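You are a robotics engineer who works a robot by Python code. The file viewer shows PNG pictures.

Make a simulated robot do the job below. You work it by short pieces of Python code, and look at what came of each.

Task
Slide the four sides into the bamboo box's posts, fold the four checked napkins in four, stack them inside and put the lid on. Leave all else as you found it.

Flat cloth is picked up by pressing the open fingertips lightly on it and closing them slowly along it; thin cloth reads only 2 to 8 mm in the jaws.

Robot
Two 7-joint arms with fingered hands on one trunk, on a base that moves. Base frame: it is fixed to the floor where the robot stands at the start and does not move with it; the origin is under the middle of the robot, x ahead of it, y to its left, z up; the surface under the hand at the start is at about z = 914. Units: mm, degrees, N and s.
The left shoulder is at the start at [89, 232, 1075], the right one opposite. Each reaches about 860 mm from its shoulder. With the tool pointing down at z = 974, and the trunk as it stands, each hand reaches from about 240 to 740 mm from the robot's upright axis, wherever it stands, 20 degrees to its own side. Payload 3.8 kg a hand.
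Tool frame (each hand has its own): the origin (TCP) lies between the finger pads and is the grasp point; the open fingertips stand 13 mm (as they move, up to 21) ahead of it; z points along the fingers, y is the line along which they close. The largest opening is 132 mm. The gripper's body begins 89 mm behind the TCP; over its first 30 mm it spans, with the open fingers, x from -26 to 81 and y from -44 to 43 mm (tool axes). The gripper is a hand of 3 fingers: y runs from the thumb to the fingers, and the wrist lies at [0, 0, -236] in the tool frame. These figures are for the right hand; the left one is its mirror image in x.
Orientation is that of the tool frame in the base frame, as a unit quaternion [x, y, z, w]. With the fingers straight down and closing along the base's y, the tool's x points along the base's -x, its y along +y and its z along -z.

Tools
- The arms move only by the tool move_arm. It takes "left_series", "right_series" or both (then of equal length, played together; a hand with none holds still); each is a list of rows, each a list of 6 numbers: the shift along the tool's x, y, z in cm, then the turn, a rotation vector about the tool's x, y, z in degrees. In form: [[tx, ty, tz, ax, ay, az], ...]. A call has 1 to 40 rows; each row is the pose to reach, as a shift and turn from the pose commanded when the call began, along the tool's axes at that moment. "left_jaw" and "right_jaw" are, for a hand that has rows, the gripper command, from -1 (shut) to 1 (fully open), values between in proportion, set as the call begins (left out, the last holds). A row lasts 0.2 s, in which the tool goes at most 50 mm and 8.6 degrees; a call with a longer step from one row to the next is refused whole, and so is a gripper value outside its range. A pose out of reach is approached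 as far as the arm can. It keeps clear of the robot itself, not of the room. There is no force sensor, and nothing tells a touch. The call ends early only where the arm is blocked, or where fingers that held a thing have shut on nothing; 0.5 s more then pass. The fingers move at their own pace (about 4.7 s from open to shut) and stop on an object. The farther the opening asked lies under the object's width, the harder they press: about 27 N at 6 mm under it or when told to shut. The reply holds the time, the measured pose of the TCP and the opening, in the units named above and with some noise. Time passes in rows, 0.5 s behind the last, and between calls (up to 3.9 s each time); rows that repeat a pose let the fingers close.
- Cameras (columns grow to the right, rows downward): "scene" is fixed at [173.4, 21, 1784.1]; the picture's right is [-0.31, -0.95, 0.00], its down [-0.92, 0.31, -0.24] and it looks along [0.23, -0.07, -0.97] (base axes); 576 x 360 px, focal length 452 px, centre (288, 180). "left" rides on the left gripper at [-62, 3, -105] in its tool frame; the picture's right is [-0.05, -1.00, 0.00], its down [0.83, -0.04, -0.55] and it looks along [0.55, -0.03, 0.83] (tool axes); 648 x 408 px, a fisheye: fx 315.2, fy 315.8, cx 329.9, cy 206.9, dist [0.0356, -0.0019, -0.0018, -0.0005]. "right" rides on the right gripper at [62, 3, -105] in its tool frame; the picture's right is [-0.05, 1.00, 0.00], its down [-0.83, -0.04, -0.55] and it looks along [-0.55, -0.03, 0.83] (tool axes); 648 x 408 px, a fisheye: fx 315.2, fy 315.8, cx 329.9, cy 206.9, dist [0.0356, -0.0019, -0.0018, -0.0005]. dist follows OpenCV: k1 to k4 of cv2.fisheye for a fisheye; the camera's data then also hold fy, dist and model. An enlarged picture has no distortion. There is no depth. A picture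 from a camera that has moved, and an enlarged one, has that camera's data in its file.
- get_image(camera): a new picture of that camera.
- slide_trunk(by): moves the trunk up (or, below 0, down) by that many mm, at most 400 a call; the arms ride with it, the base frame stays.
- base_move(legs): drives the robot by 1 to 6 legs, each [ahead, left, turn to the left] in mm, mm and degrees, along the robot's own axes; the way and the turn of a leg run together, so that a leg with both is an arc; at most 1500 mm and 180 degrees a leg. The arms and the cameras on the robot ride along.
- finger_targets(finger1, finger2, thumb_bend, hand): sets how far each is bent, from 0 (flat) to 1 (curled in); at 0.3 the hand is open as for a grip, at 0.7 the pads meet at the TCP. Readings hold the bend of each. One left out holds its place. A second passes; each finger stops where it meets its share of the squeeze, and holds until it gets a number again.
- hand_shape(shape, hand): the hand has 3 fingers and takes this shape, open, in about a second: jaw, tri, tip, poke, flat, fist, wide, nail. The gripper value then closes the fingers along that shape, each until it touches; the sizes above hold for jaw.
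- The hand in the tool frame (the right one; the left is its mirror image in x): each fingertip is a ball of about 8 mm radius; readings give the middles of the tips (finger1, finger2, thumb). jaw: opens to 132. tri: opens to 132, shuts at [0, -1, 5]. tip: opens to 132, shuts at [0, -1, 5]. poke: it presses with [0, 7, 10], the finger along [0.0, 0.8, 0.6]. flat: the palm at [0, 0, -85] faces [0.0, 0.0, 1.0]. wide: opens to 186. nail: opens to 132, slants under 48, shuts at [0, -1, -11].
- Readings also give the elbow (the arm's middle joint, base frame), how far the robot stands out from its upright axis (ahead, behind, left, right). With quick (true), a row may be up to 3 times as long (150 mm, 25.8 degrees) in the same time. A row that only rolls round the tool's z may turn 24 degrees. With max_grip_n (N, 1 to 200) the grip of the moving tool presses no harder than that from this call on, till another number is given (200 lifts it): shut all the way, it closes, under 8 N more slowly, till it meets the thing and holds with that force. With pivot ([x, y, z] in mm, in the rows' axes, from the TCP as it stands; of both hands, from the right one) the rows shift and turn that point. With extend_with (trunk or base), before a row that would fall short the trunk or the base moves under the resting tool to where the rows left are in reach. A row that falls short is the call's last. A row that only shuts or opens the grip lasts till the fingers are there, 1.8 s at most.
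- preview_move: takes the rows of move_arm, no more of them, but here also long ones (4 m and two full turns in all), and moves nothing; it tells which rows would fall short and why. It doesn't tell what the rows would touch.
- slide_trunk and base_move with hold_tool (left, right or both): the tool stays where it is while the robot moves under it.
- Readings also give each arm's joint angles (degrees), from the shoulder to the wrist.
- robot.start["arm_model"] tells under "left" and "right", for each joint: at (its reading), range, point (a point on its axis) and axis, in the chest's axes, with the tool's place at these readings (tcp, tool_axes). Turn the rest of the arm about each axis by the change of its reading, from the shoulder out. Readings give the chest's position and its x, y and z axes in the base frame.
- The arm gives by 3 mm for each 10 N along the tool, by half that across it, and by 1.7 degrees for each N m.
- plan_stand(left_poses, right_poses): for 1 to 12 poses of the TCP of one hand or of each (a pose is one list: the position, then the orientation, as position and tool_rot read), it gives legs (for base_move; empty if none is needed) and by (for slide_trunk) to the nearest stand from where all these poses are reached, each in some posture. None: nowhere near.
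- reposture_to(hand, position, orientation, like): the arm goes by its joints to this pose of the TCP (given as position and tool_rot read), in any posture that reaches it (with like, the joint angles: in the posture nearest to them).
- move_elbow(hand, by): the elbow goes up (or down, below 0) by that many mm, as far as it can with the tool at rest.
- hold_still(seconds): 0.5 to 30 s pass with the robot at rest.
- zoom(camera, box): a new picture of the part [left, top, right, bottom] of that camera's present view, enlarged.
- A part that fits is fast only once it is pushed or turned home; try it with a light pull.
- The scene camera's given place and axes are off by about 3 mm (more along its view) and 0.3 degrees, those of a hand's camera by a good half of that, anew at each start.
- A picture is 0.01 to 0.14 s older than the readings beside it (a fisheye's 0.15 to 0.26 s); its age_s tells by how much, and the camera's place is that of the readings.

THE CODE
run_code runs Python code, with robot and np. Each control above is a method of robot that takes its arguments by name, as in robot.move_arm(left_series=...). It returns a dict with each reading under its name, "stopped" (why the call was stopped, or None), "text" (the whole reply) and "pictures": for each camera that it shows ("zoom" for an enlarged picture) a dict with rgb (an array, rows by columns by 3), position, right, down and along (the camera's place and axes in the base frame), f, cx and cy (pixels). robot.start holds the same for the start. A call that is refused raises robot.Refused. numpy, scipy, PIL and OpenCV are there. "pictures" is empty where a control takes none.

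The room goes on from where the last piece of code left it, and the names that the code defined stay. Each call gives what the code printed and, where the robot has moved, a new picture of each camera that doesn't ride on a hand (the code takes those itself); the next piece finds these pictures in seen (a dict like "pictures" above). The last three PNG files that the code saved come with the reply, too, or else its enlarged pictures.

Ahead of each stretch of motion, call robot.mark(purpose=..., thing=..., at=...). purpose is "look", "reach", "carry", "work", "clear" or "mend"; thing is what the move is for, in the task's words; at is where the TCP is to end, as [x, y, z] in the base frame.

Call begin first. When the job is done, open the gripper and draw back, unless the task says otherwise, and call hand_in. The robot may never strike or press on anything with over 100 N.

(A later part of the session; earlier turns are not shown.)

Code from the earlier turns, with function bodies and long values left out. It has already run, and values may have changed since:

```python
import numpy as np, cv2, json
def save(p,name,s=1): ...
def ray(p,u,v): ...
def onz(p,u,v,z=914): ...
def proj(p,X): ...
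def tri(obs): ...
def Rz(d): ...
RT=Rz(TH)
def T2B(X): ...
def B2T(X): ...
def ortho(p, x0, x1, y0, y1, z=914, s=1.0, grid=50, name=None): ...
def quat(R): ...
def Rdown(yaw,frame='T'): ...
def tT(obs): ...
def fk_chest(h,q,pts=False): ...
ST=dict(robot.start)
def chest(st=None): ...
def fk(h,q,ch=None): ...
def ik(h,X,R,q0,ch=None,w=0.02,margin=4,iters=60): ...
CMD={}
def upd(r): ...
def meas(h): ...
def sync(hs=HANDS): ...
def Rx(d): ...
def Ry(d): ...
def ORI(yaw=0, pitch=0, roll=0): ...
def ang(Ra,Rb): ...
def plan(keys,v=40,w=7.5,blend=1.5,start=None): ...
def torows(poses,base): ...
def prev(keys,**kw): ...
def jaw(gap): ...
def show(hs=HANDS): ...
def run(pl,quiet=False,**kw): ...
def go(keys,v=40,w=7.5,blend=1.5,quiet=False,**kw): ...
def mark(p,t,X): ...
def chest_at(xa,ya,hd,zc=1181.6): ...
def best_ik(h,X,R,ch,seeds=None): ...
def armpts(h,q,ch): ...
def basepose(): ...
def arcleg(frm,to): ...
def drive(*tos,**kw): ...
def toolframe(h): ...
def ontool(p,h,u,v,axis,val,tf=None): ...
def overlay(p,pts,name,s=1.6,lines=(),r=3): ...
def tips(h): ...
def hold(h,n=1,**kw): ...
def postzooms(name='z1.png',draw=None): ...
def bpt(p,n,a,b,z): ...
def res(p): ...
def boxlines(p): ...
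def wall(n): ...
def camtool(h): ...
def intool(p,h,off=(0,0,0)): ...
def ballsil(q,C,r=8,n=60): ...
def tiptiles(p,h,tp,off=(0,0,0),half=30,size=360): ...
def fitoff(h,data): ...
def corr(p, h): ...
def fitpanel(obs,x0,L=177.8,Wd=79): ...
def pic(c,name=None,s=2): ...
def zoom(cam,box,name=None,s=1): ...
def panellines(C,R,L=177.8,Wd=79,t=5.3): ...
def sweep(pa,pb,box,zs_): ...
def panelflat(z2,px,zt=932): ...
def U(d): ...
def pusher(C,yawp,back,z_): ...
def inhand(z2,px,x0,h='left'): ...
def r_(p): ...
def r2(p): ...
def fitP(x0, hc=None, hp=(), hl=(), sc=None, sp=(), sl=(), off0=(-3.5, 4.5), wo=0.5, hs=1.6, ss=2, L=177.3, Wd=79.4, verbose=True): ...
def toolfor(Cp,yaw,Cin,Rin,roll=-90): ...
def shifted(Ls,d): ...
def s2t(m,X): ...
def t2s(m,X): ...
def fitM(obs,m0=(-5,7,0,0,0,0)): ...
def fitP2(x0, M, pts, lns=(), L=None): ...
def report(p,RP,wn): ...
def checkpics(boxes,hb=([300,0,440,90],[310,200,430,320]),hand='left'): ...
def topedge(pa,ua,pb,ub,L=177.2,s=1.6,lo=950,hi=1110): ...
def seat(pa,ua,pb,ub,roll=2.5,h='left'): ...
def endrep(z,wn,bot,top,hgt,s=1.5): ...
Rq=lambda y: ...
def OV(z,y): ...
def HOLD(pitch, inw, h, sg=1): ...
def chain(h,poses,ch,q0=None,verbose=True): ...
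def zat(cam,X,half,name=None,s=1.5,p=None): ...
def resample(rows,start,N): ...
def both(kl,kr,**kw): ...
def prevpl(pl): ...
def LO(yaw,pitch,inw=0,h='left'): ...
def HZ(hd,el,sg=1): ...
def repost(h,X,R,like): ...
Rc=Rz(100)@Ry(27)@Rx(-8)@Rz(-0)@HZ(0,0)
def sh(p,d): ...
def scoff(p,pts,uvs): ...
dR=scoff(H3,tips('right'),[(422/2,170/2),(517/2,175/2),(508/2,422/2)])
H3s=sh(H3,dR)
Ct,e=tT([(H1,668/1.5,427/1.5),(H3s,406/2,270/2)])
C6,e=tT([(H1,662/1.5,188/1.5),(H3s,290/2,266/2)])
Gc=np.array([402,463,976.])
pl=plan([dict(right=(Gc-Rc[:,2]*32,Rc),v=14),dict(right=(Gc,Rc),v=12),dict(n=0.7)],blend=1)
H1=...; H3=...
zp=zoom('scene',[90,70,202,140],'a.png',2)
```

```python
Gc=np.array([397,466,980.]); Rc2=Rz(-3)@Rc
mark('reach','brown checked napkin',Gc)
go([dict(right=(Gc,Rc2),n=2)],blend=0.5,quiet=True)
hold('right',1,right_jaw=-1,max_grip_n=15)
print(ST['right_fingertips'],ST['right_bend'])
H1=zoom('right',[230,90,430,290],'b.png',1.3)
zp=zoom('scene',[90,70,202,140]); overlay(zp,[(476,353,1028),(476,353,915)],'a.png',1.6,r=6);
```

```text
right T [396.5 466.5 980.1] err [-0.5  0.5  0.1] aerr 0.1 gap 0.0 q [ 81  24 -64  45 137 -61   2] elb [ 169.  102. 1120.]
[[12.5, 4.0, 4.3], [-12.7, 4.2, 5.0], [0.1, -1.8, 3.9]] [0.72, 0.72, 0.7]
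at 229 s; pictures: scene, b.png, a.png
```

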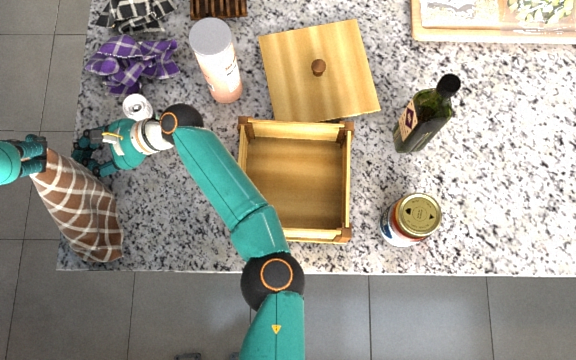

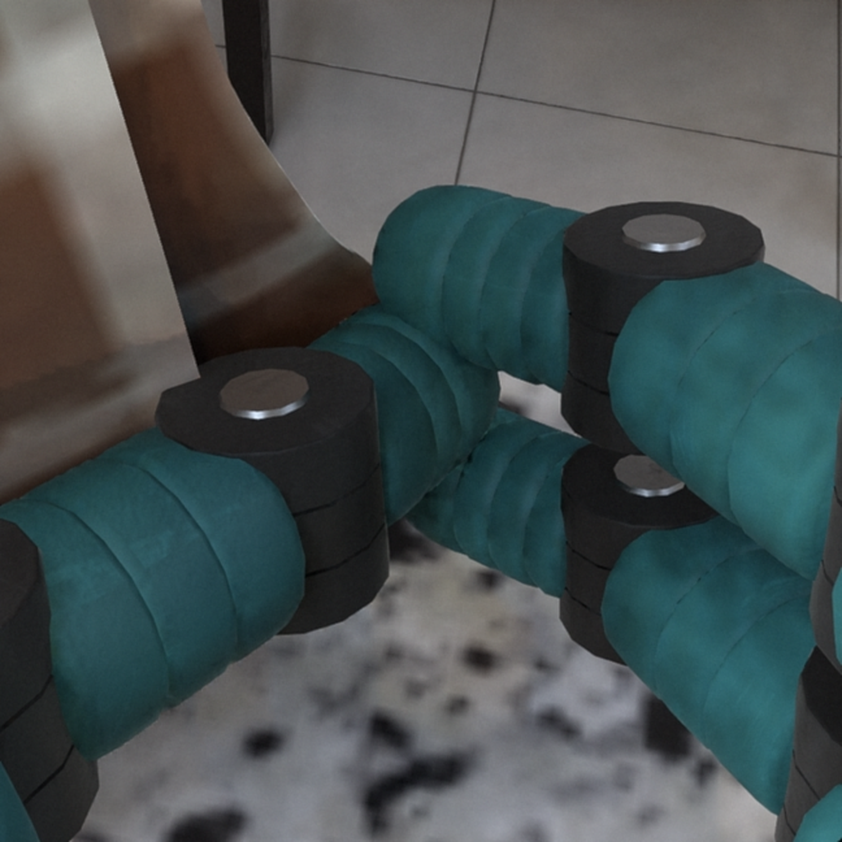

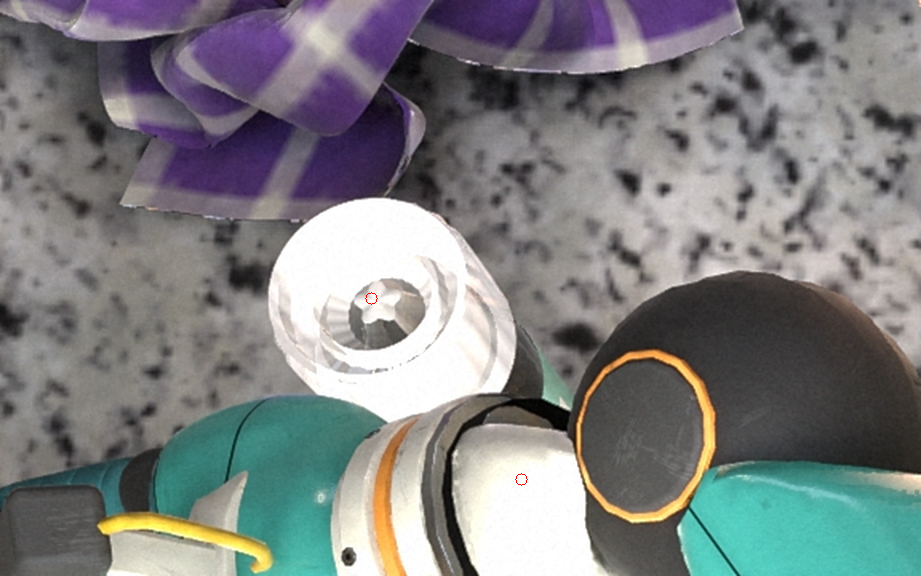

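```python
H3=zoom('scene',[48,132,112,172],'c.png',2); H1=zoom('right',[270,110,370,210],'b.png',1.3)
print(np.array(tips('right')).round(1))
```

```text
[[397.6 476.4 989.7]
 [402.5 466.3 967.1]
 [394.3 469.7 978.2]]
at 229 s; pictures: c.png, b.png
```

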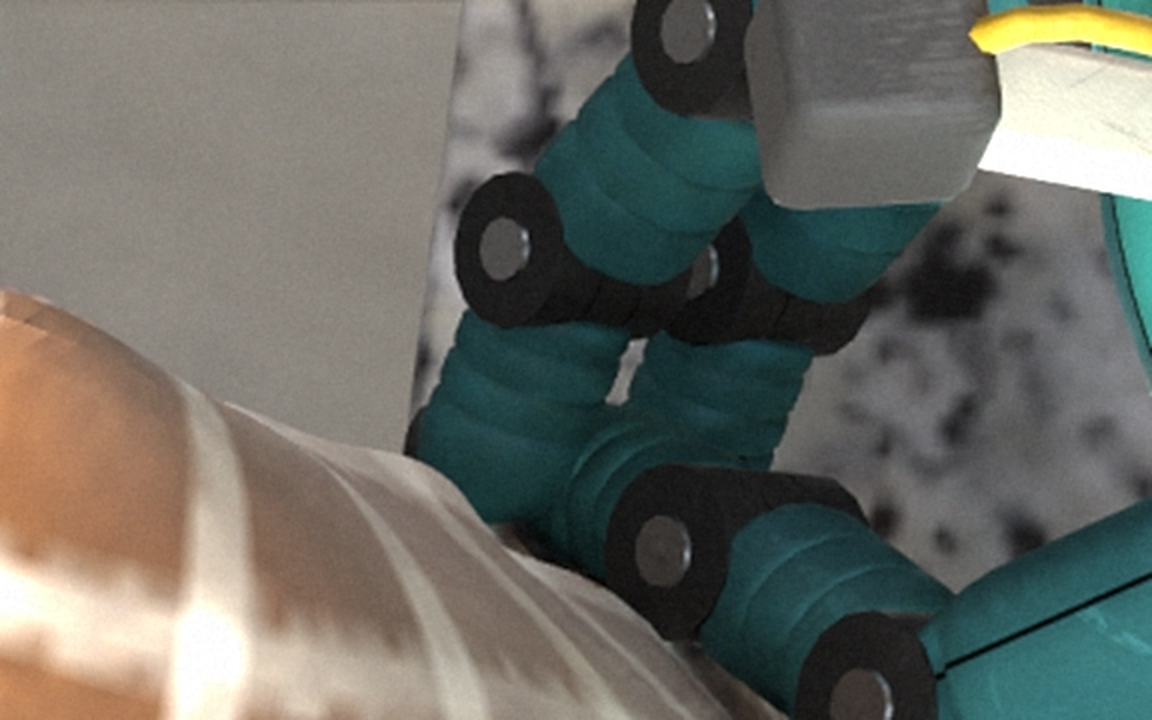

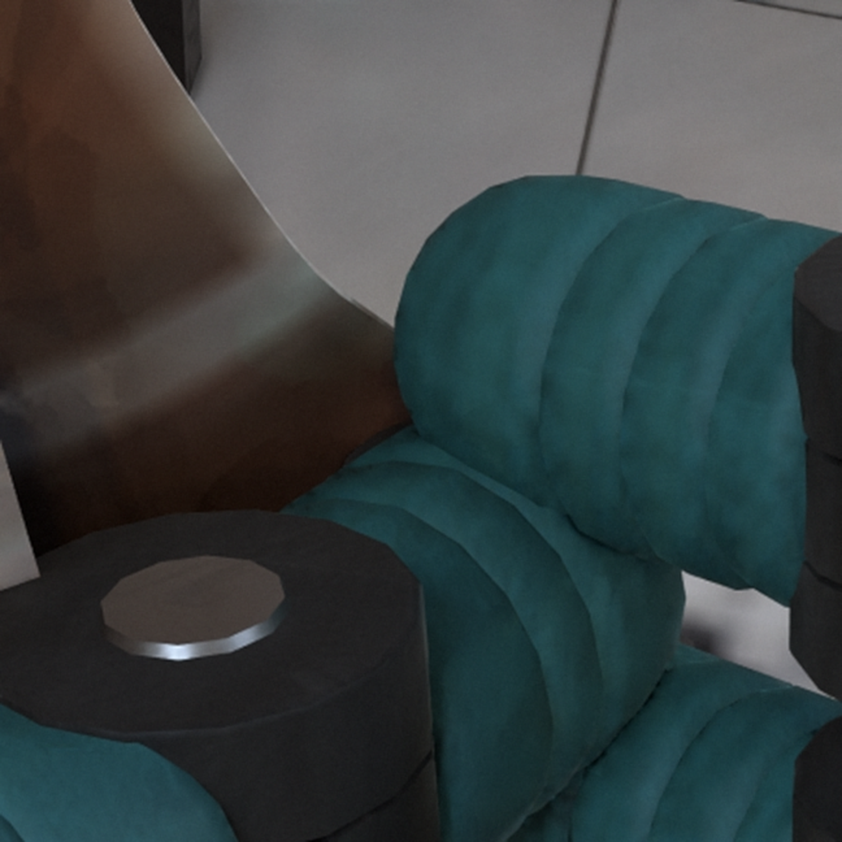

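```python
mark('mend','brown checked napkin',[355,300,1035])
pl=both([dict(left=(None,None),n=2),dict(left=((318,392,1188),LO(145,25)),v=14,w=5),dict(n=1)],[dict(right=((378,425,1015),HZ(94,-28)),v=20),dict(right=((355,300,1035),HZ(88,-28)),v=30),dict(n=2)],blend=2)
if prevpl(pl): run(pl,right_jaw=jaw(36))
```

```text
12 rows: every row is in reach
left T [ 318.1  392.  1188.2] err [0.1 0.  0.2] aerr 0.2 gap 0.0 q [119  45 -75  94 -87  90 129] elb [ 116.  669. 1355.]
right T [ 354.7  300.1 1035. ] err [-0.3  0.1  0. ] aerr 0.2 gap 37.2 q [ 74  59 -62  85 139 -51  22] elb [ 106.  -85. 1159.]
at 231 s; pictures: scene
```

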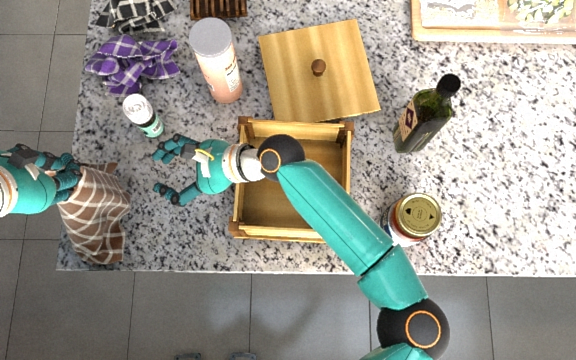

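```python
H1=zoom('right',[180,20,480,300],'a.png',1.5); H3=zoom('scene',[40,120,200,220],'c.png',2)
```

```text
at 232 s; pictures: a.png, c.png
```

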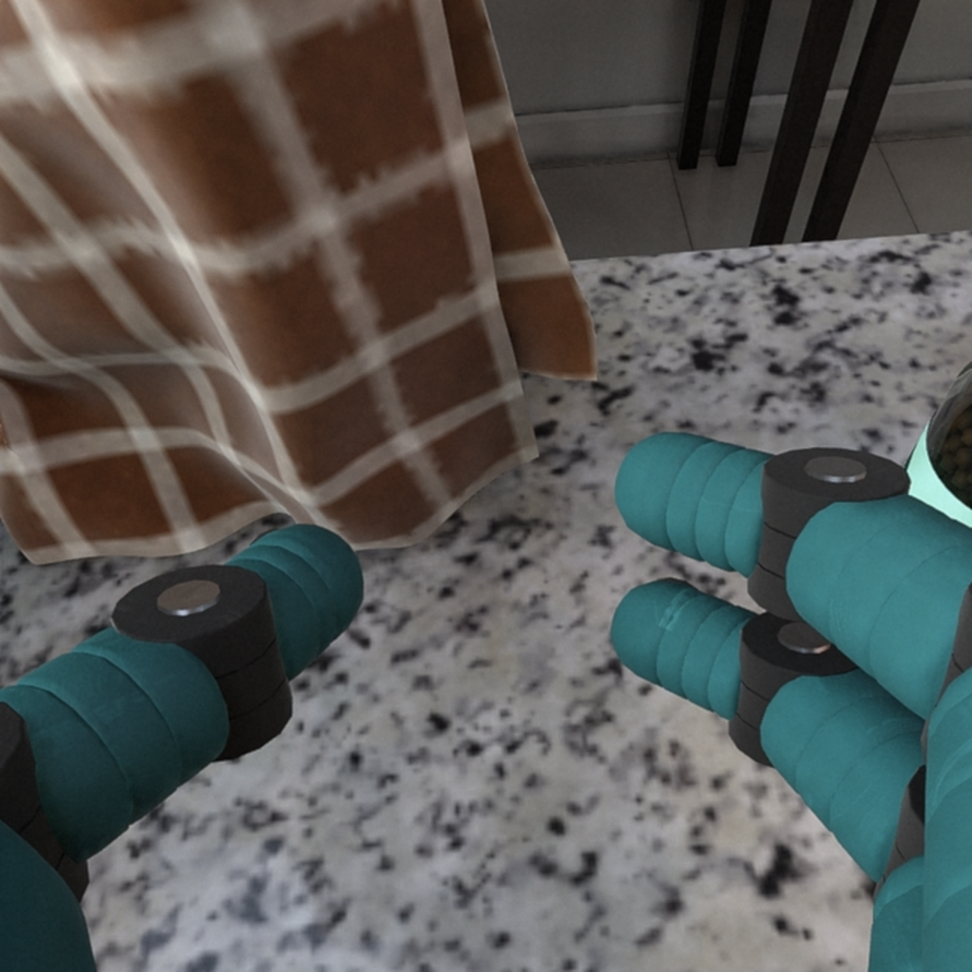

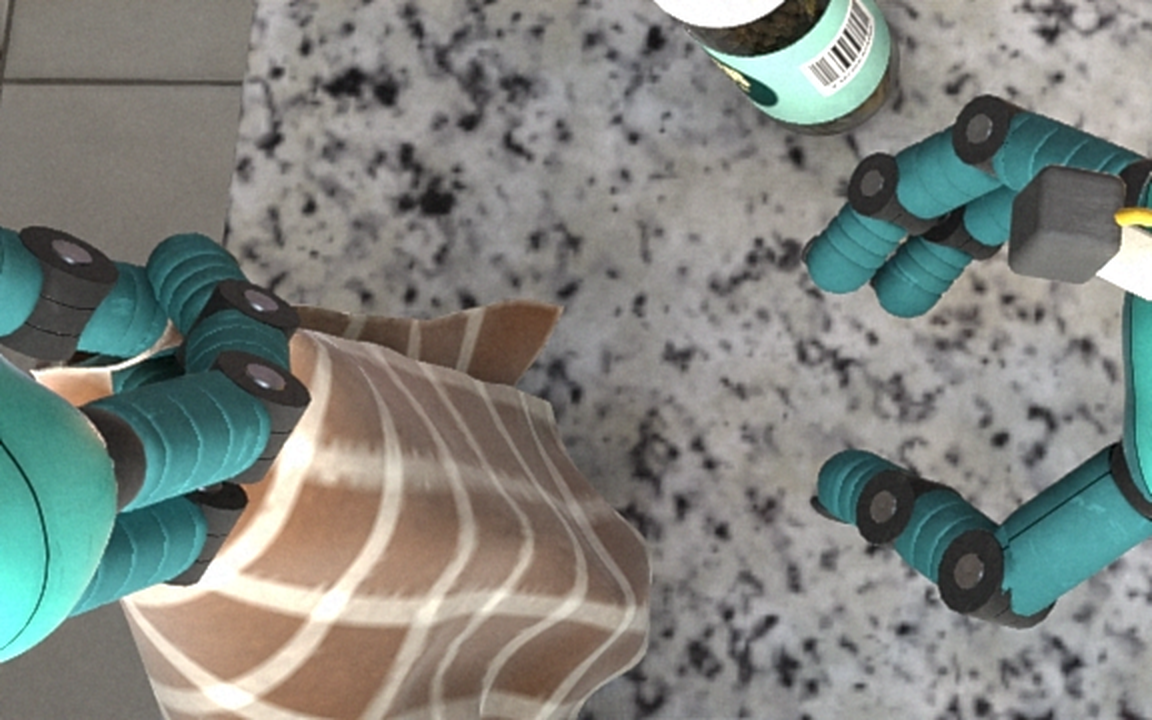

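```python
show()
dR=scoff(H3,tips('right'),[(843/2,260/2),(908/2,284/2),(850/2,482/2)]); print(dR)
H3s=sh(H3,dR)
for n,a,b in [('Ct',(597,380),(563,307)),('C6',(565,260),(477,308)),('C5',(510,115),(415,320)),('CD',(520,372),(515,382)),('Bt',(538,457),(552,405)),('B6',(520,388),(520,393)),('B5',(495,292),(478,385)),('B6r1',(405,445),(545,485)),('Br1e',(450,508),(590,485)),('B5r1',(372,360),(508,470))]:
    print(n,*tT([(H1,a[0]/1.5,a[1]/1.5),(H3s,b[0]/2,b[1]/2)]))
```

```text
left T [ 318.1  392.  1188.2] err [0.1 0.  0.2] aerr 0.2 gap 0.0 q [119  45 -75  94 -87  90 129] elb [ 116.  669. 1355.]
right T [ 354.7  300.1 1035. ] err [-0.3  0.1  0. ] aerr 0.2 gap 37.2 q [ 74  59 -62  85 139 -51  22] elb [ 106.  -85. 1159.]
[1.4 6.6 0. ]
Ct [387.  400.5 974.6] [0.3 0.3]
C6 [ 378.5  410.7 1003.2] [0.3 0.3]
C5 [ 365.9  410.9 1037.1] [0.2 0.2]
CD [368.3 413.6 967.1] [0.8 0.8]
Bt [373.9 421.1 922.7] [0.2 0.2]
B6 [367.9 415.5 959. ] [0.3 0.3]
B5 [361.3 412.1 994.4] [0.1 0.1]
B6r1 [338.7 403.1 958.1] [5.9 5.9]
Br1e [347.7 405.  924.5] [4.5 4.5]
B5r1 [334.9 399.9 991.6] [5.7 5.7]
at 232 s; pictures: none, as the robot has not moved
```

```python
mark('mend','brown checked napkin',[360,385,1020])
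pl=both([dict(left=((322,430,1165),LO(135,25,5)),v=12),dict(left=((325,540,1095),LO(105,22,28)),v=12),dict(n=4)],
        [dict(right=((345,310,1045),LO(-15,8,28,'right'))),dict(right=((350,375,1020),ORI(75,0))),dict(n=0.5)],blend=2,w=8.2)
if prevpl(pl):
    run(pl,right_jaw=jaw(44))
    H1=zoom('right',[130,20,530,400],'a.png',1.5); H3=zoom('scene',[0,110,208,240],'c.png',2)
```

```text
25 rows: every row is in reach
left T [ 324.8  540.3 1095.5] err [-0.2  0.3  0.5] aerr 0.2 gap 0.0 q [ 87  78 -64 106 -74  61  56] elb [  24.  848. 1254.]
right T [ 349.9  375.6 1020.1] err [-0.1  0.6  0.1] aerr 0.2 gap 44.8 q [ 103   25  -75   62   97  -92 -105] elb [ 174.  133. 1240.]
at 238 s; pictures: scene, a.png, c.png
```

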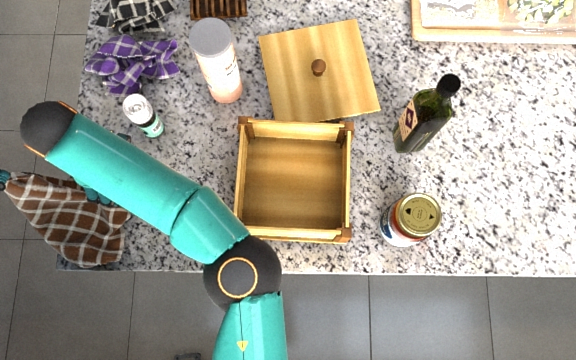

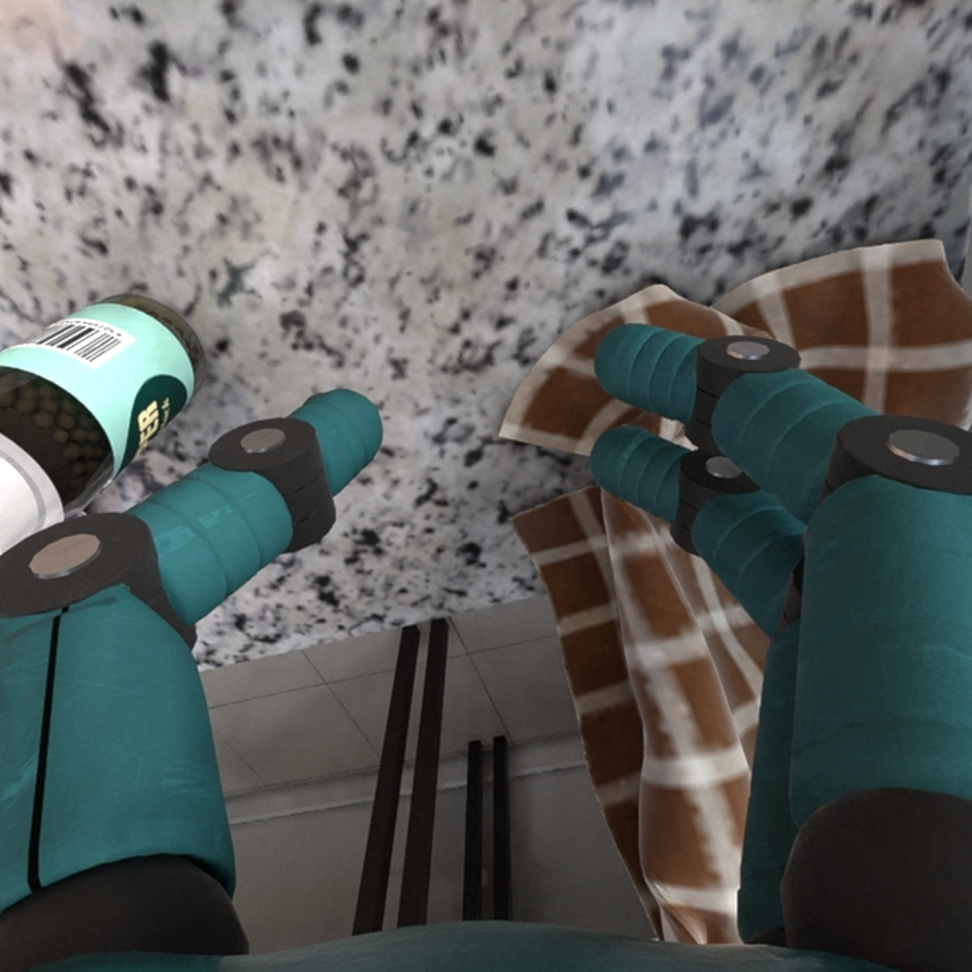

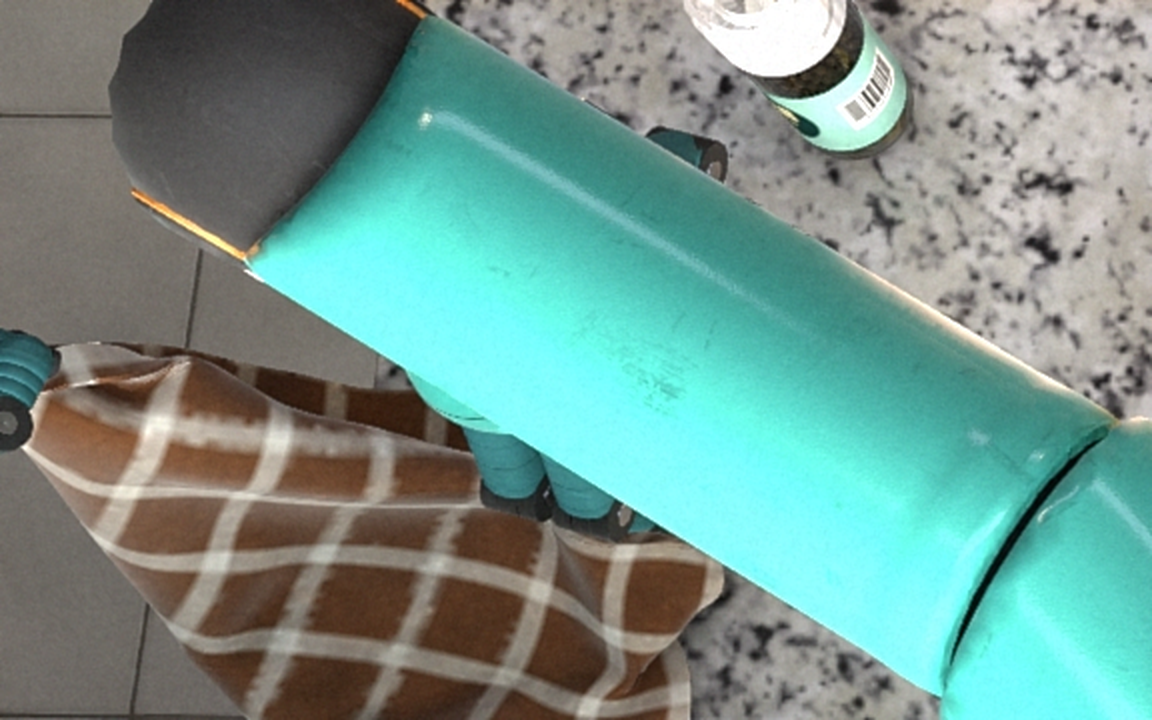

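```python
show()
H1=zoom('right',[300,120,460,280],'a.png',1.5)
Hw=zoom('right',[130,20,530,400])
for n,a in [('Bt',(500,437)),('AB1',(585,455)),('BD1',(555,335)),('BD2',(660,285)),('Ct',(510,517)),('D',(940,240))]:
    print(n,[B2T(onz(Hw,a[0]/1.5,a[1]/1.5,z)).round() for z in (915,930)])
H2=zoom('left',[0,0,648,408],'b.png',1.5)
```

```text
left T [ 324.8  540.3 1095.5] err [-0.2  0.3  0.5] aerr 0.2 gap 0.0 q [ 87  78 -64 106 -74  61  56] elb [  24.  848. 1254.]
right T [ 349.9  375.6 1020.1] err [-0.1  0.6  0.1] aerr 0.2 gap 44.8 q [ 103   25  -75   62   97  -92 -105] elb [ 174.  133. 1240.]
Bt [array([363., 437., 915.]), array([361., 429., 930.])]
AB1 [array([331., 456., 915.]), array([331., 447., 930.])]
BD1 [array([331., 401., 915.]), array([331., 395., 930.])]
BD2 [array([291., 395., 915.]), array([294., 389., 930.])]
Ct [array([371., 478., 915.]), array([368., 467., 930.])]
D [array([197., 409., 915.]), array([207., 402., 930.])]
at 238 s; pictures: a.png, b.png
```

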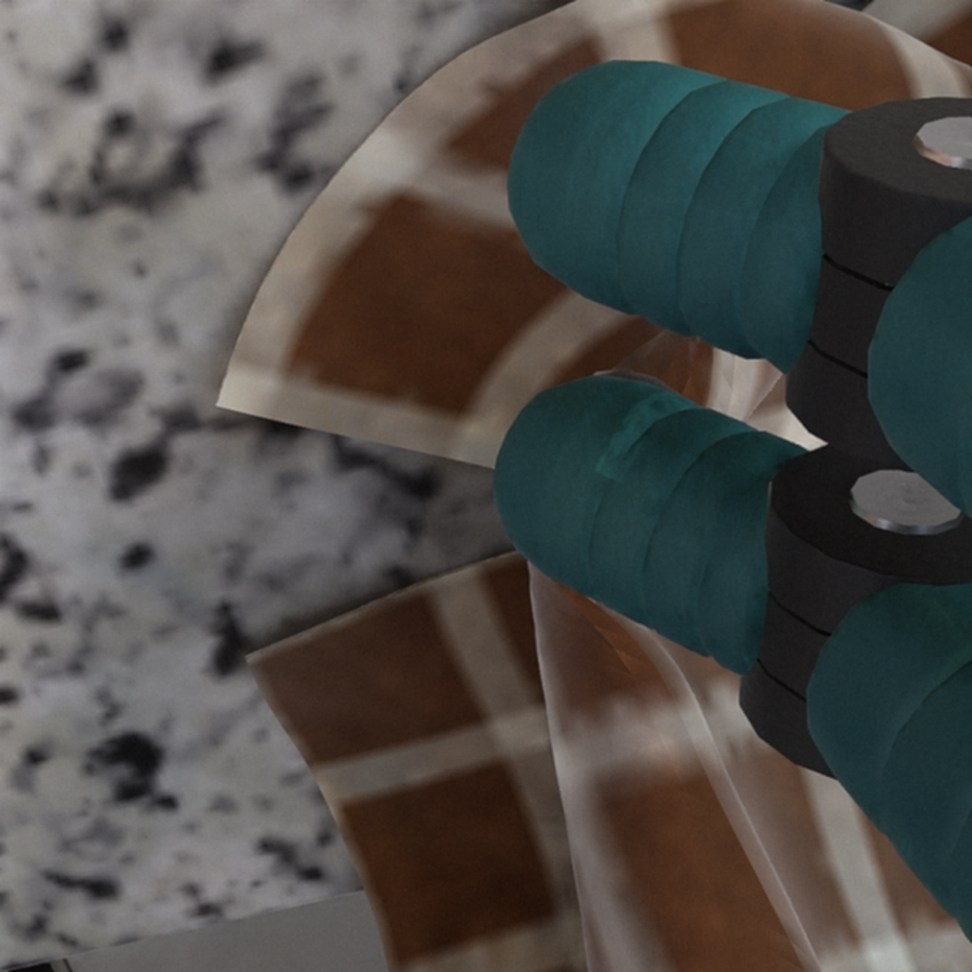

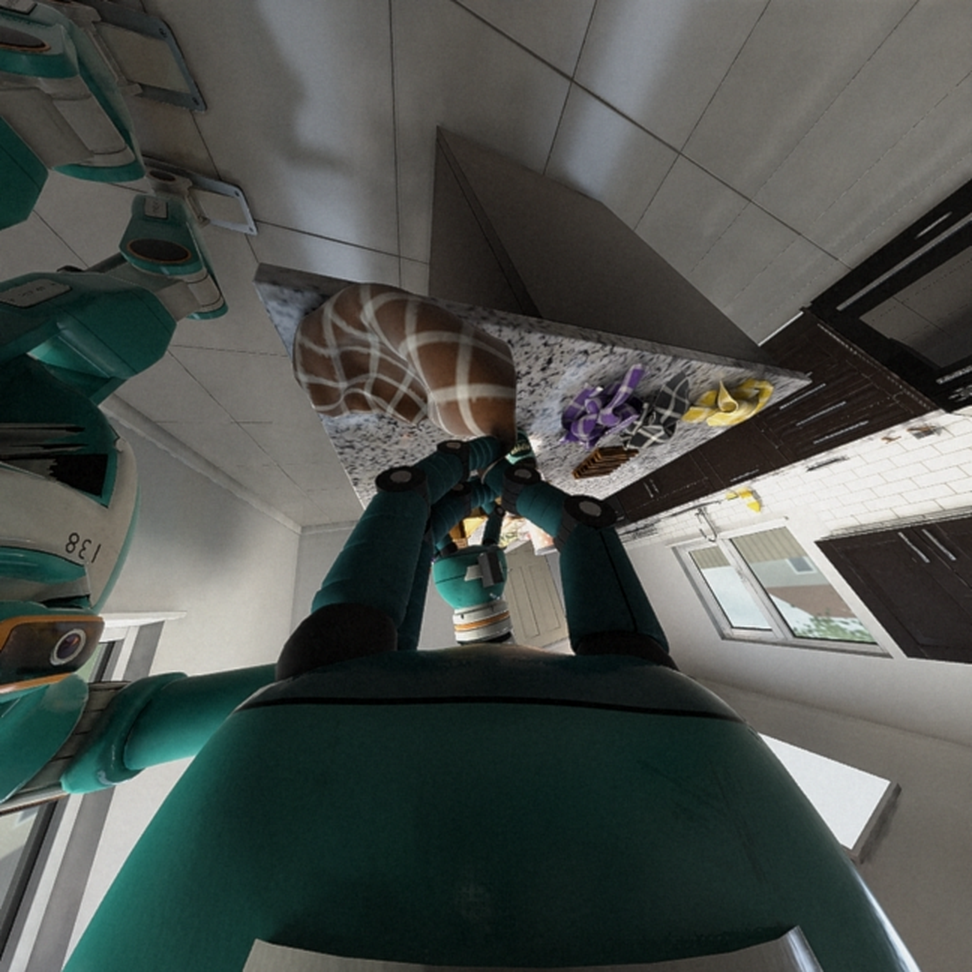

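```python
Rb=ORI(98,0)
mark('reach','brown checked napkin',[347,434,928])
Hup=H1
go([dict(right=((348,425,985),Rb),v=25),dict(right=((347,433,960),Rb),v=15),dict(n=0.7)],right_jaw=jaw(36))
H1=zoom('right',[200,80,460,340],'a.png',1.5)
```

```text
right T [347.4 432.9 960.3] err [ 0.4 -0.1  0.3] aerr 0.3 gap 35.6 q [ 101   13  -77   51   94  -88 -129] elb [ 169.  193. 1206.]
at 240 s; pictures: scene, a.png
```

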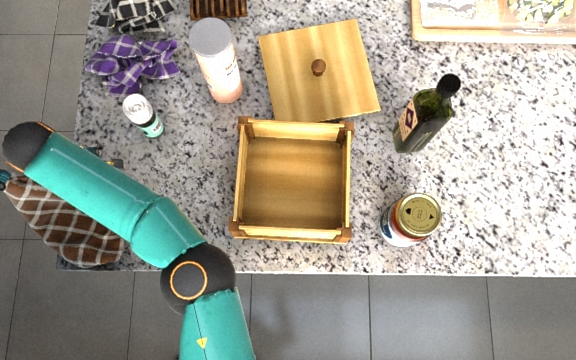

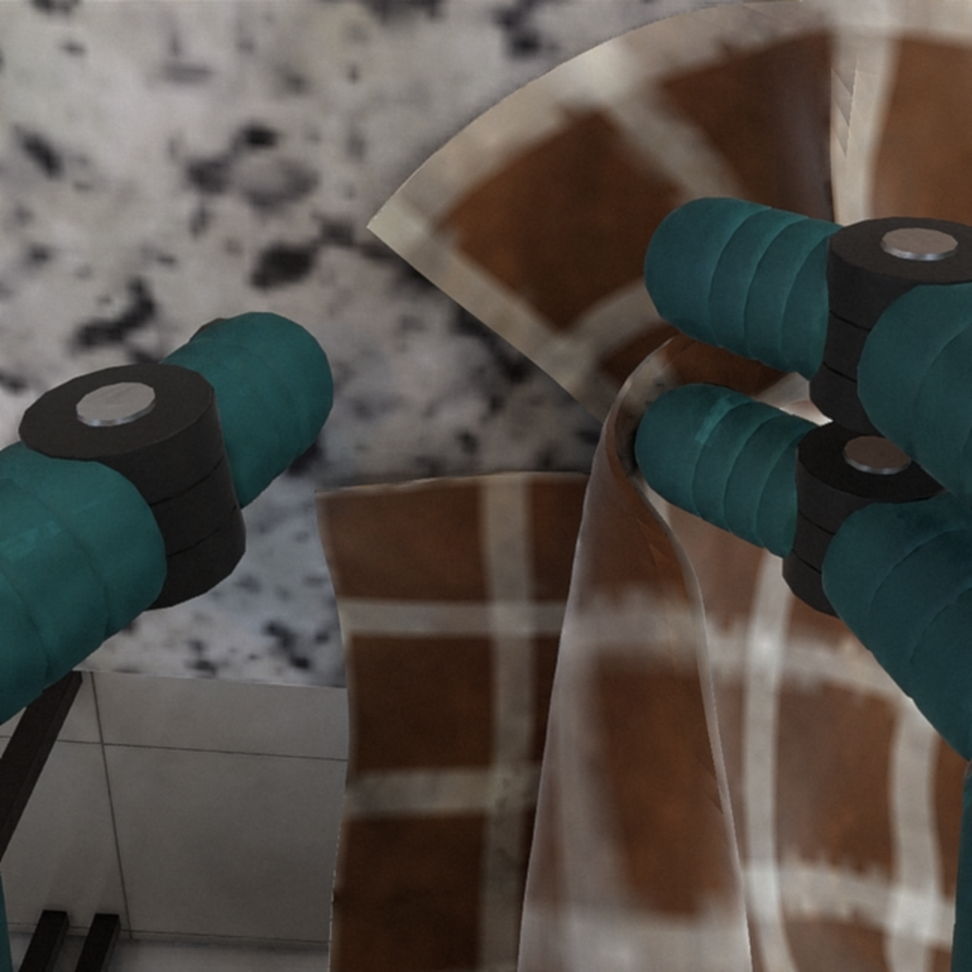

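```python
for n,a,b in [('tip',(217,405),(367,227)),('AB1',(470,462),(555,385)),('BD1',(355,148),(578,57)),('sq',(462,418),(563,335)),('sq2',(393,195),(597,110)),('C',(246,657),(316,492)),('Cx',(500,735),(510,615)),('ridge x',(600,745),(625,635))]:
    print(n,*tT([(Hup,a[0]/1.5,a[1]/1.5),(H1,b[0]/1.5,b[1]/1.5)]))
print([B2T(onz(H1,608/1.5,425/1.5,z)).round() for z in (935,945,955)],[B2T(onz(H1,680/1.5,338/1.5,z)).round() for z in (935,945,955)])
print(np.array(tips('right')).round())
```

```text
tip [362.1 427.2 930.2] [1.4 1.4]
AB1 [332.6 461.4 905.6] [0.1 0.1]
BD1 [336.5 406.4 914.2] [0.5 0.5]
sq [332.6 449.8 911.2] [0.8 0.8]
sq2 [333.5 412.1 918.2] [0.4 0.4]
C [375.7 496.7 891.8] [0.6 0.6]
Cx [338.1 487.3 935.4] [0.3 0.3]
ridge x [326.4 464.4 965.6] [0.7 0.7]
[array([328., 451., 935.]), array([330., 445., 945.]), array([331., 439., 955.])] [array([320., 437., 935.]), array([323., 432., 945.]), array([325., 427., 955.])]
[[324. 417. 956.]
 [320. 440. 954.]
 [374. 437. 957.]]
at 240 s; pictures: none, as the robot has not moved
```

```python
Rb=ORI(112,0)
mark('reach','brown checked napkin',[348,427,928])
pl=both([dict(left=((332,553,1118),None),v=8),dict(n=1.5)],[dict(right=((350,424,957),Rb),v=8,w=5),dict(right=((349,426,940),Rb),v=8),dict(n=0.7)],blend=1)
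run(pl)
H1=zoom('right',[200,80,460,340],'a.png',1.5)
print([B2T(onz(H1,u/1.5,v/1.5,916)).round() for u,v in [(367,227)]])
```

```text
left T [ 331.7  553.3 1118.3] err [-0.3  0.3  0.3] aerr 0.3 gap 0.0 q [ 88  79 -62 103 -71  64  53] elb [  23.  848. 1260.]
right T [348.8 426.  939.9] err [-0.2  0.  -0.1] aerr 0.3 gap 35.6 q [  98   14  -77   52   92  -86 -143] elb [ 171.  185. 1193.]
[array([366., 421., 916.])]
at 242 s; pictures: scene, a.png
```

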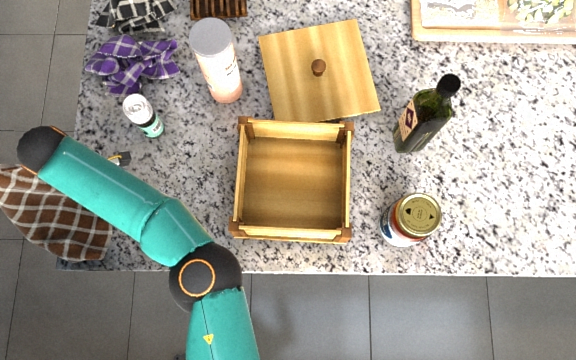

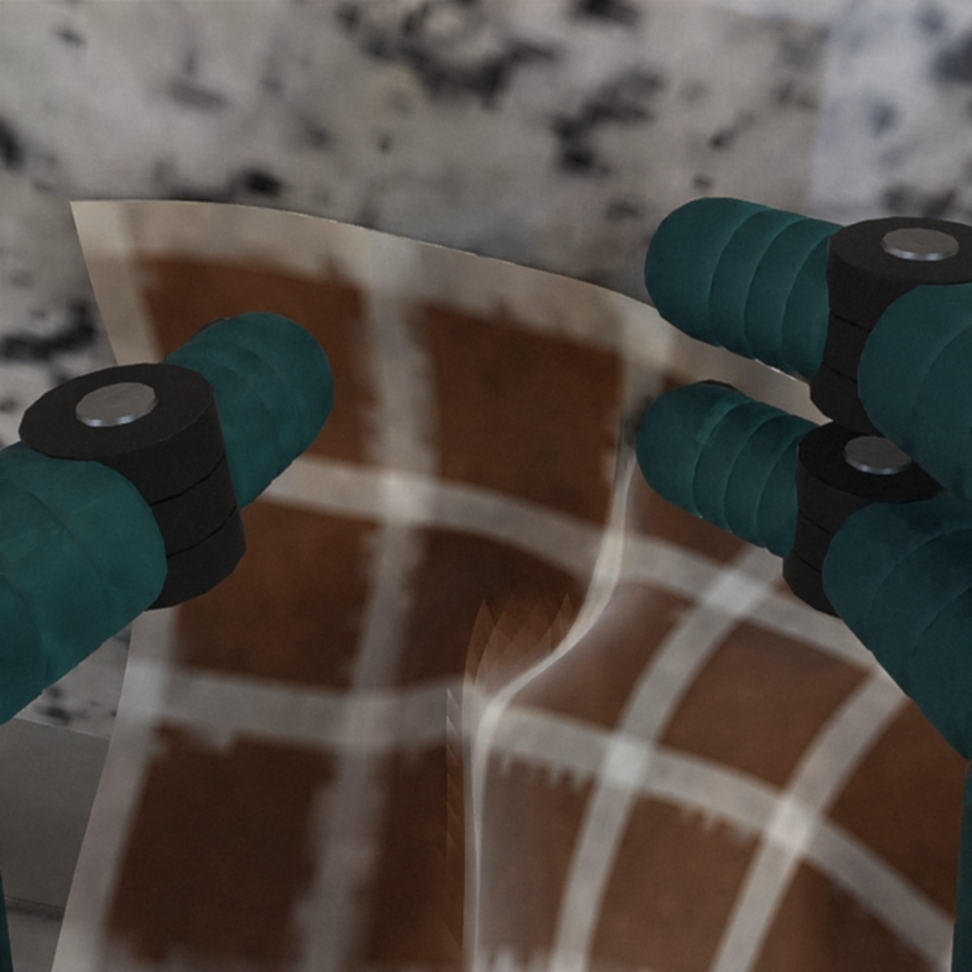

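```python
for n,a in [('Bt',(70,202)),('BD1',(392,236)),('BD2',(640,300)),('x11',(400,495)),('AB2',(125,690))]:
    print(n,[B2T(onz(H1,a[0]/1.5,a[1]/1.5,z)).round() for z in (916,926,940)])
Bt=B2T(onz(H1,70/1.5,202/1.5,917))
Rb=ORI(80,0); Gb=np.r_[Bt[:2]+np.array([-17,7]),940]
mark('reach','brown checked napkin',np.r_[Gb[:2],928])
pl=plan([dict(right=((Gb+CMD['right'][0])/2+[0,-4,10],ORI(96,0)),v=15),dict(right=(Gb,Rb),v=12),dict(n=0.7)],blend=1)
if prevpl(pl):
    run(pl); H1=zoom('right',[200,80,460,340],'a.png',1.5)
```

```text
Bt [array([402., 430., 916.]), array([399., 426., 926.]), array([396., 419., 940.])]
BD1 [array([363., 422., 916.]), array([363., 418., 926.]), array([364., 412., 940.])]
BD2 [array([330., 419., 916.]), array([333., 416., 926.]), array([337., 410., 940.])]
x11 [array([351., 460., 916.]), array([352., 453., 926.]), array([354., 443., 940.])]
AB2 [array([383., 514., 916.]), array([382., 502., 926.]), array([380., 487., 940.])]
6 rows: every row is in reach
right T [384.3 437.4 939.8] err [-0.6  0.4 -0.2] aerr 0.4 gap 35.6 q [ 102    0  -76   20   93  -87 -129] elb [ 143.  261. 1189.]
at 244 s; pictures: scene, a.png
```

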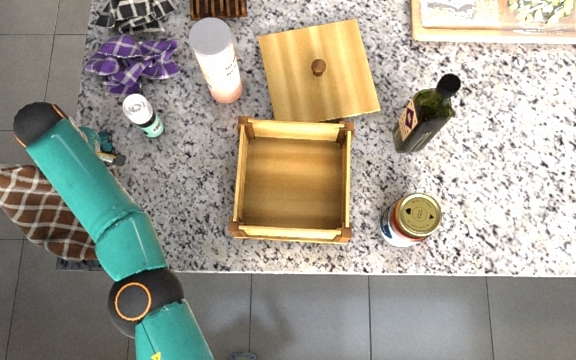

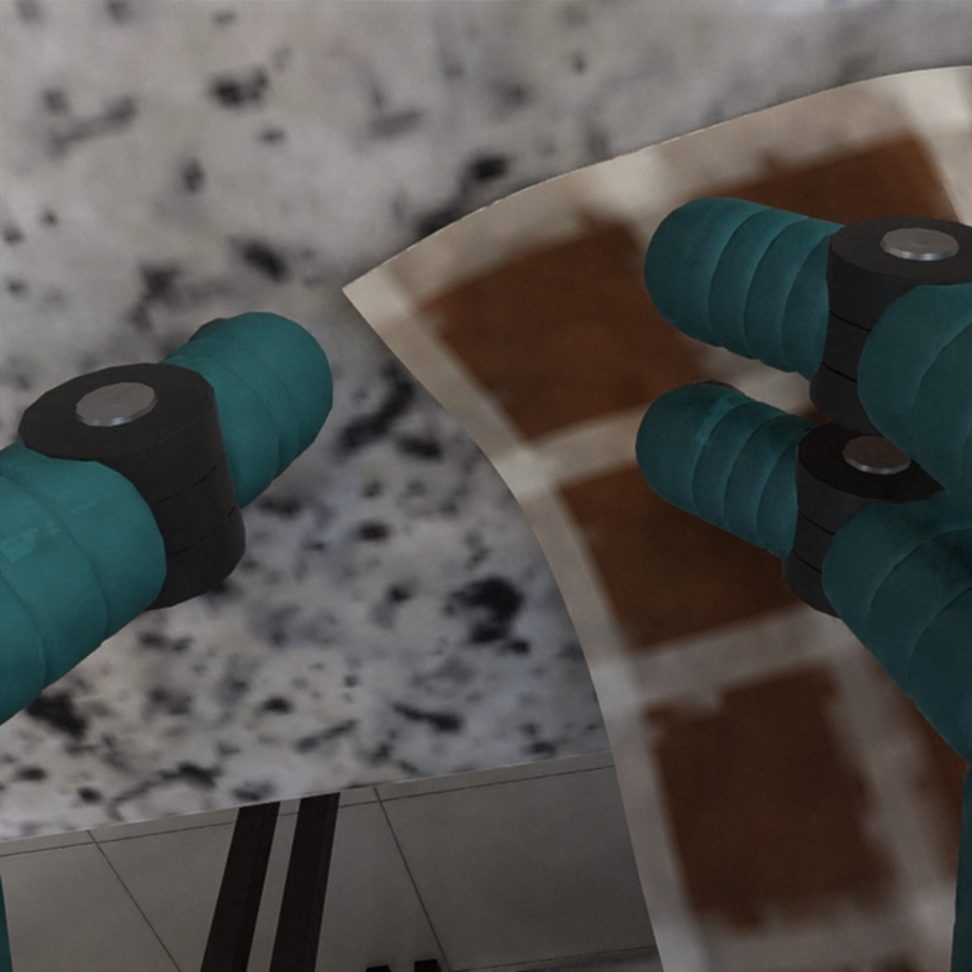

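```python
print(B2T(onz(H1,343/1.5,290/1.5,916)))
go([dict(right=((384.5,437.5,927.5),Rb),v=5),dict(n=0.5)],blend=0.5)
print(ST['right_fingertips'])
H1=zoom('right',[200,80,460,340],'a.png',1.2)
```

```text
[402.2 431.9 916. ]
right T [383.8 437.3 931.8] err [-0.7 -0.2  4.3] aerr 0.6 gap 36.4 q [ 101   -1  -76   19   93  -86 -129] elb [ 141.  264. 1184.]
[[12.3, 24.3, 5.3], [-11.2, 26.2, 5.8], [0.1, -27.1, 3.8]]
at 245 s; pictures: scene, a.png
```

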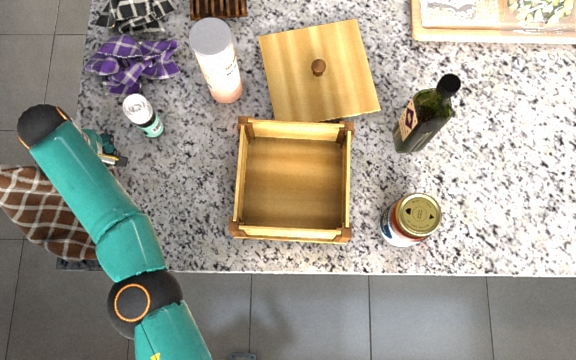

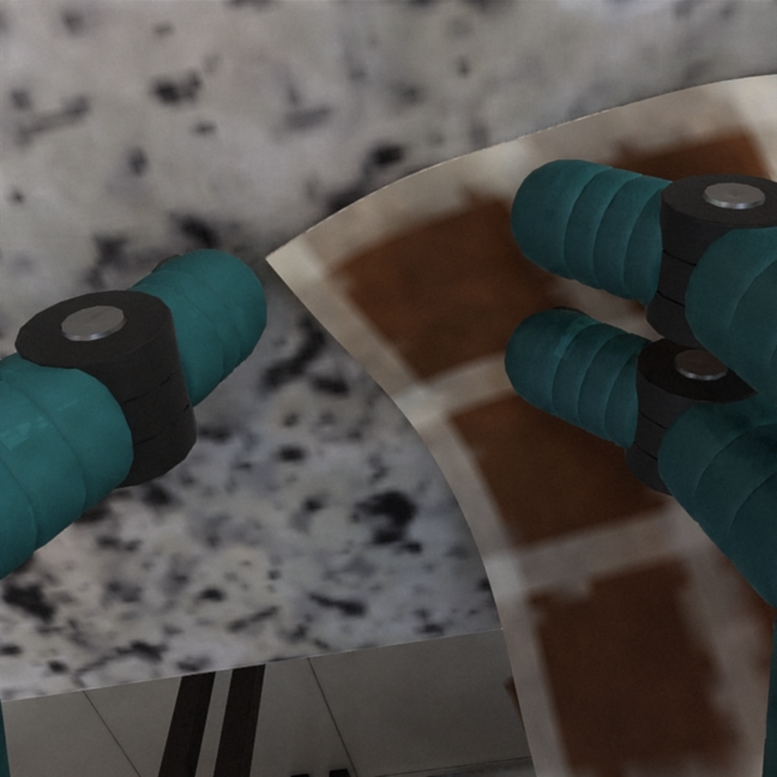

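```python
go([dict(right=((384.5,437.5,930.3),Rb),n=1)],blend=0.01,quiet=True)
hold('right',1,right_jaw=-1,max_grip_n=7)
print(ST['right_fingertips'],ST['right_bend'],ST['t'])
H1=zoom('right',[200,80,460,340],'a.png',1.2)
```

```text
right T [385.1 437.9 933.1] err [0.6 0.4 2.8] aerr 0.3 gap 0.0 q [ 101   -1  -76   19   93  -86 -129] elb [ 141.  265. 1185.]
[[11.8, 5.8, 5.5], [-12.5, 2.9, 4.0], [0.0, -4.9, 4.6]] [0.71, 0.72, 0.7] 249.0
at 249 s; pictures: scene, a.png
```

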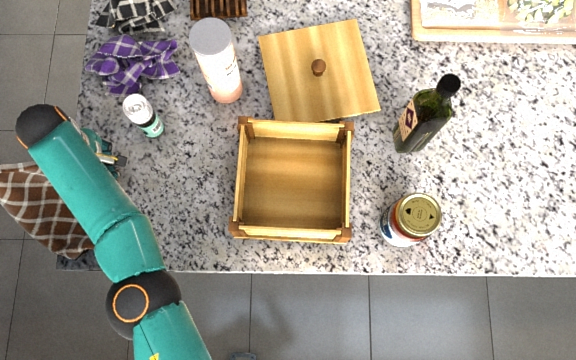

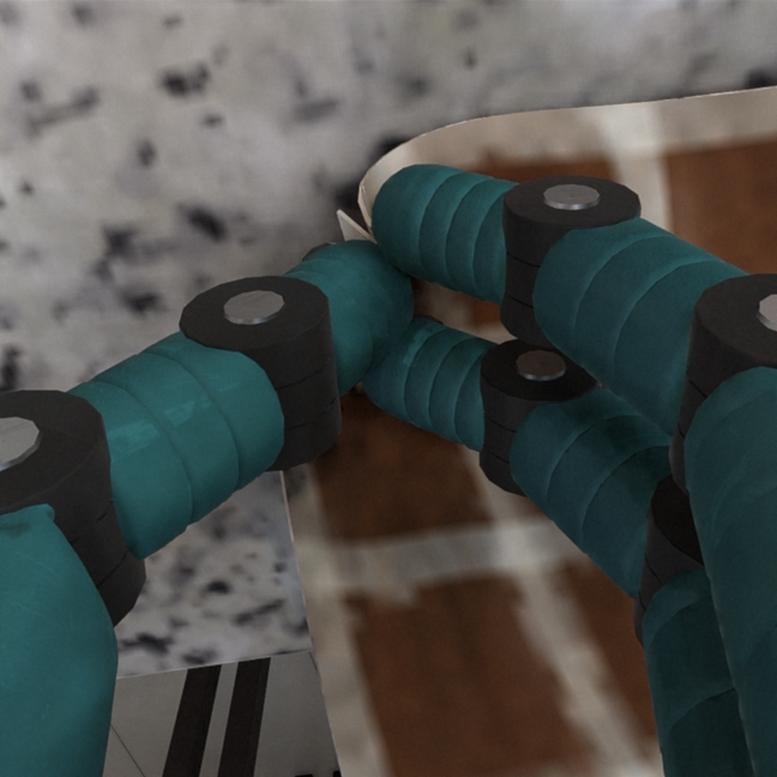

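```python
mark('work','brown checked napkin',[300,225,1215])
go([dict(right=((382,435,945),Rb),v=6),dict(right=((372,420,985),Rb),v=14)],blend=1,max_grip_n=15)
print(ST['right_fingertips'],ST['right_bend'],ST['t'])
H1=zoom('right',[200,80,460,340],'a.png',1.2); H2=zoom('left',[200,80,460,340],'b.png',1.2)
```

```text
right T [372.3 420.  985.1] err [0.3 0.  0.1] aerr 0.2 gap 0.0 q [ 103   12  -77   42   96  -90 -118] elb [ 165.  203. 1219.]
[[11.6, 3.0, 4.9], [-12.0, 1.3, 4.6], [-0.2, -3.4, 3.0]] [0.72, 0.73, 0.7] 251.3
at 252 s; pictures: scene, a.png, b.png
```

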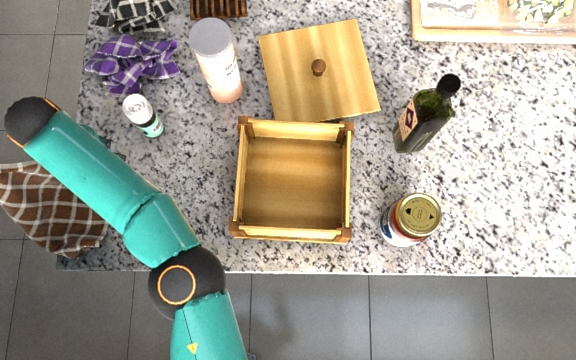

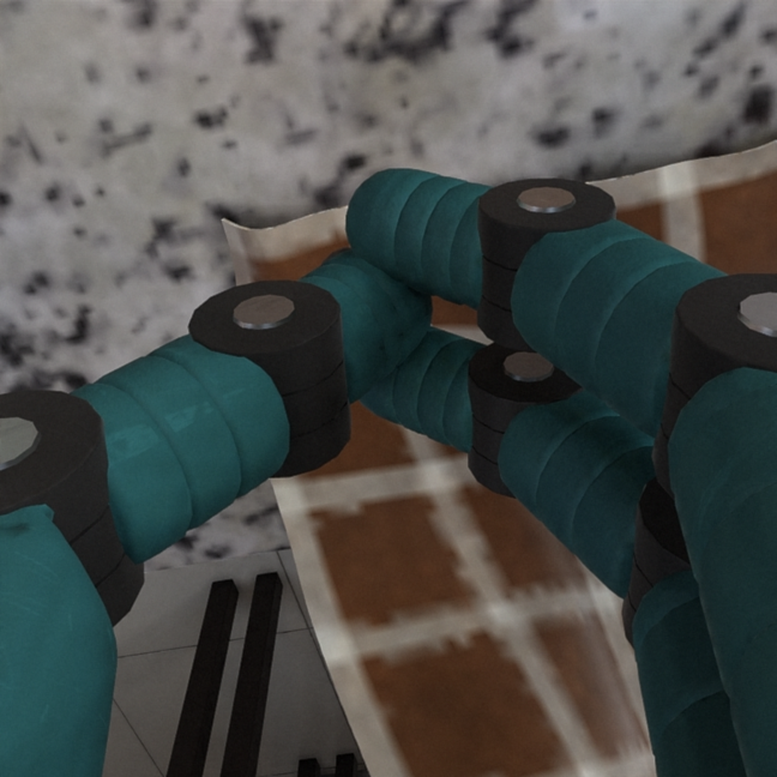

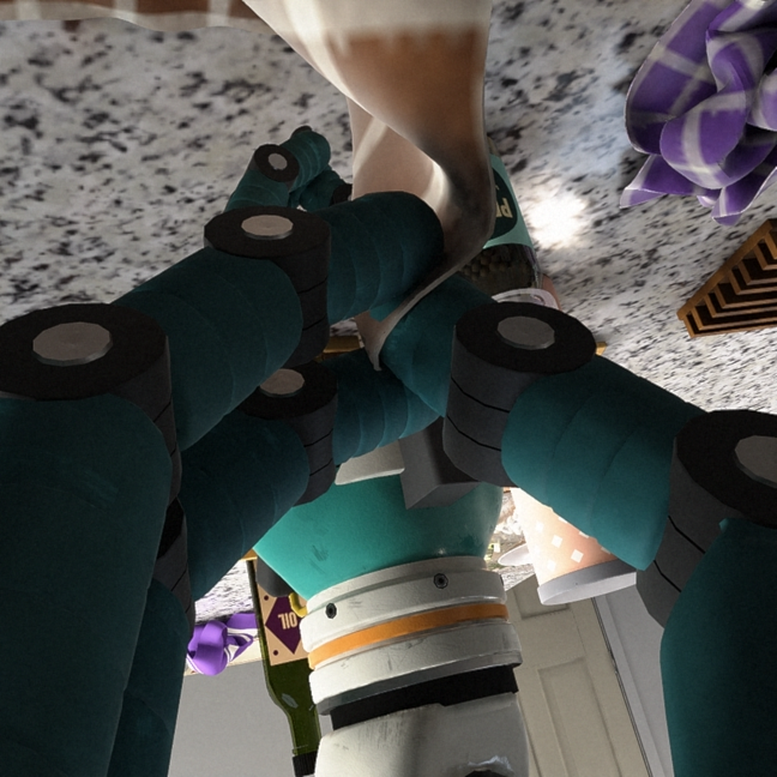

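```python
H1=zoom('right',[130,20,530,400],'a.png',1.5); H0=zoom('right',[200,80,460,340])
for n,a in [('Bt',(222,219)),('BD2',(680,165)),('AB2',(275,490)),('x21',(440,470))]:
    print(n,[B2T(onz(H0,a[0]/1.2,a[1]/1.2,z)).round() for z in (919,928,940)])
```

```text
Bt [array([410., 426., 919.]), array([407., 423., 928.]), array([404., 418., 940.])]
BD2 [array([313., 436., 919.]), array([316., 432., 928.]), array([319., 427., 940.])]
AB2 [array([422., 502., 919.]), array([419., 495., 928.]), array([414., 485., 940.])]
x21 [array([378., 506., 919.]), array([377., 498., 928.]), array([376., 488., 940.])]
at 252 s; pictures: a.png
```

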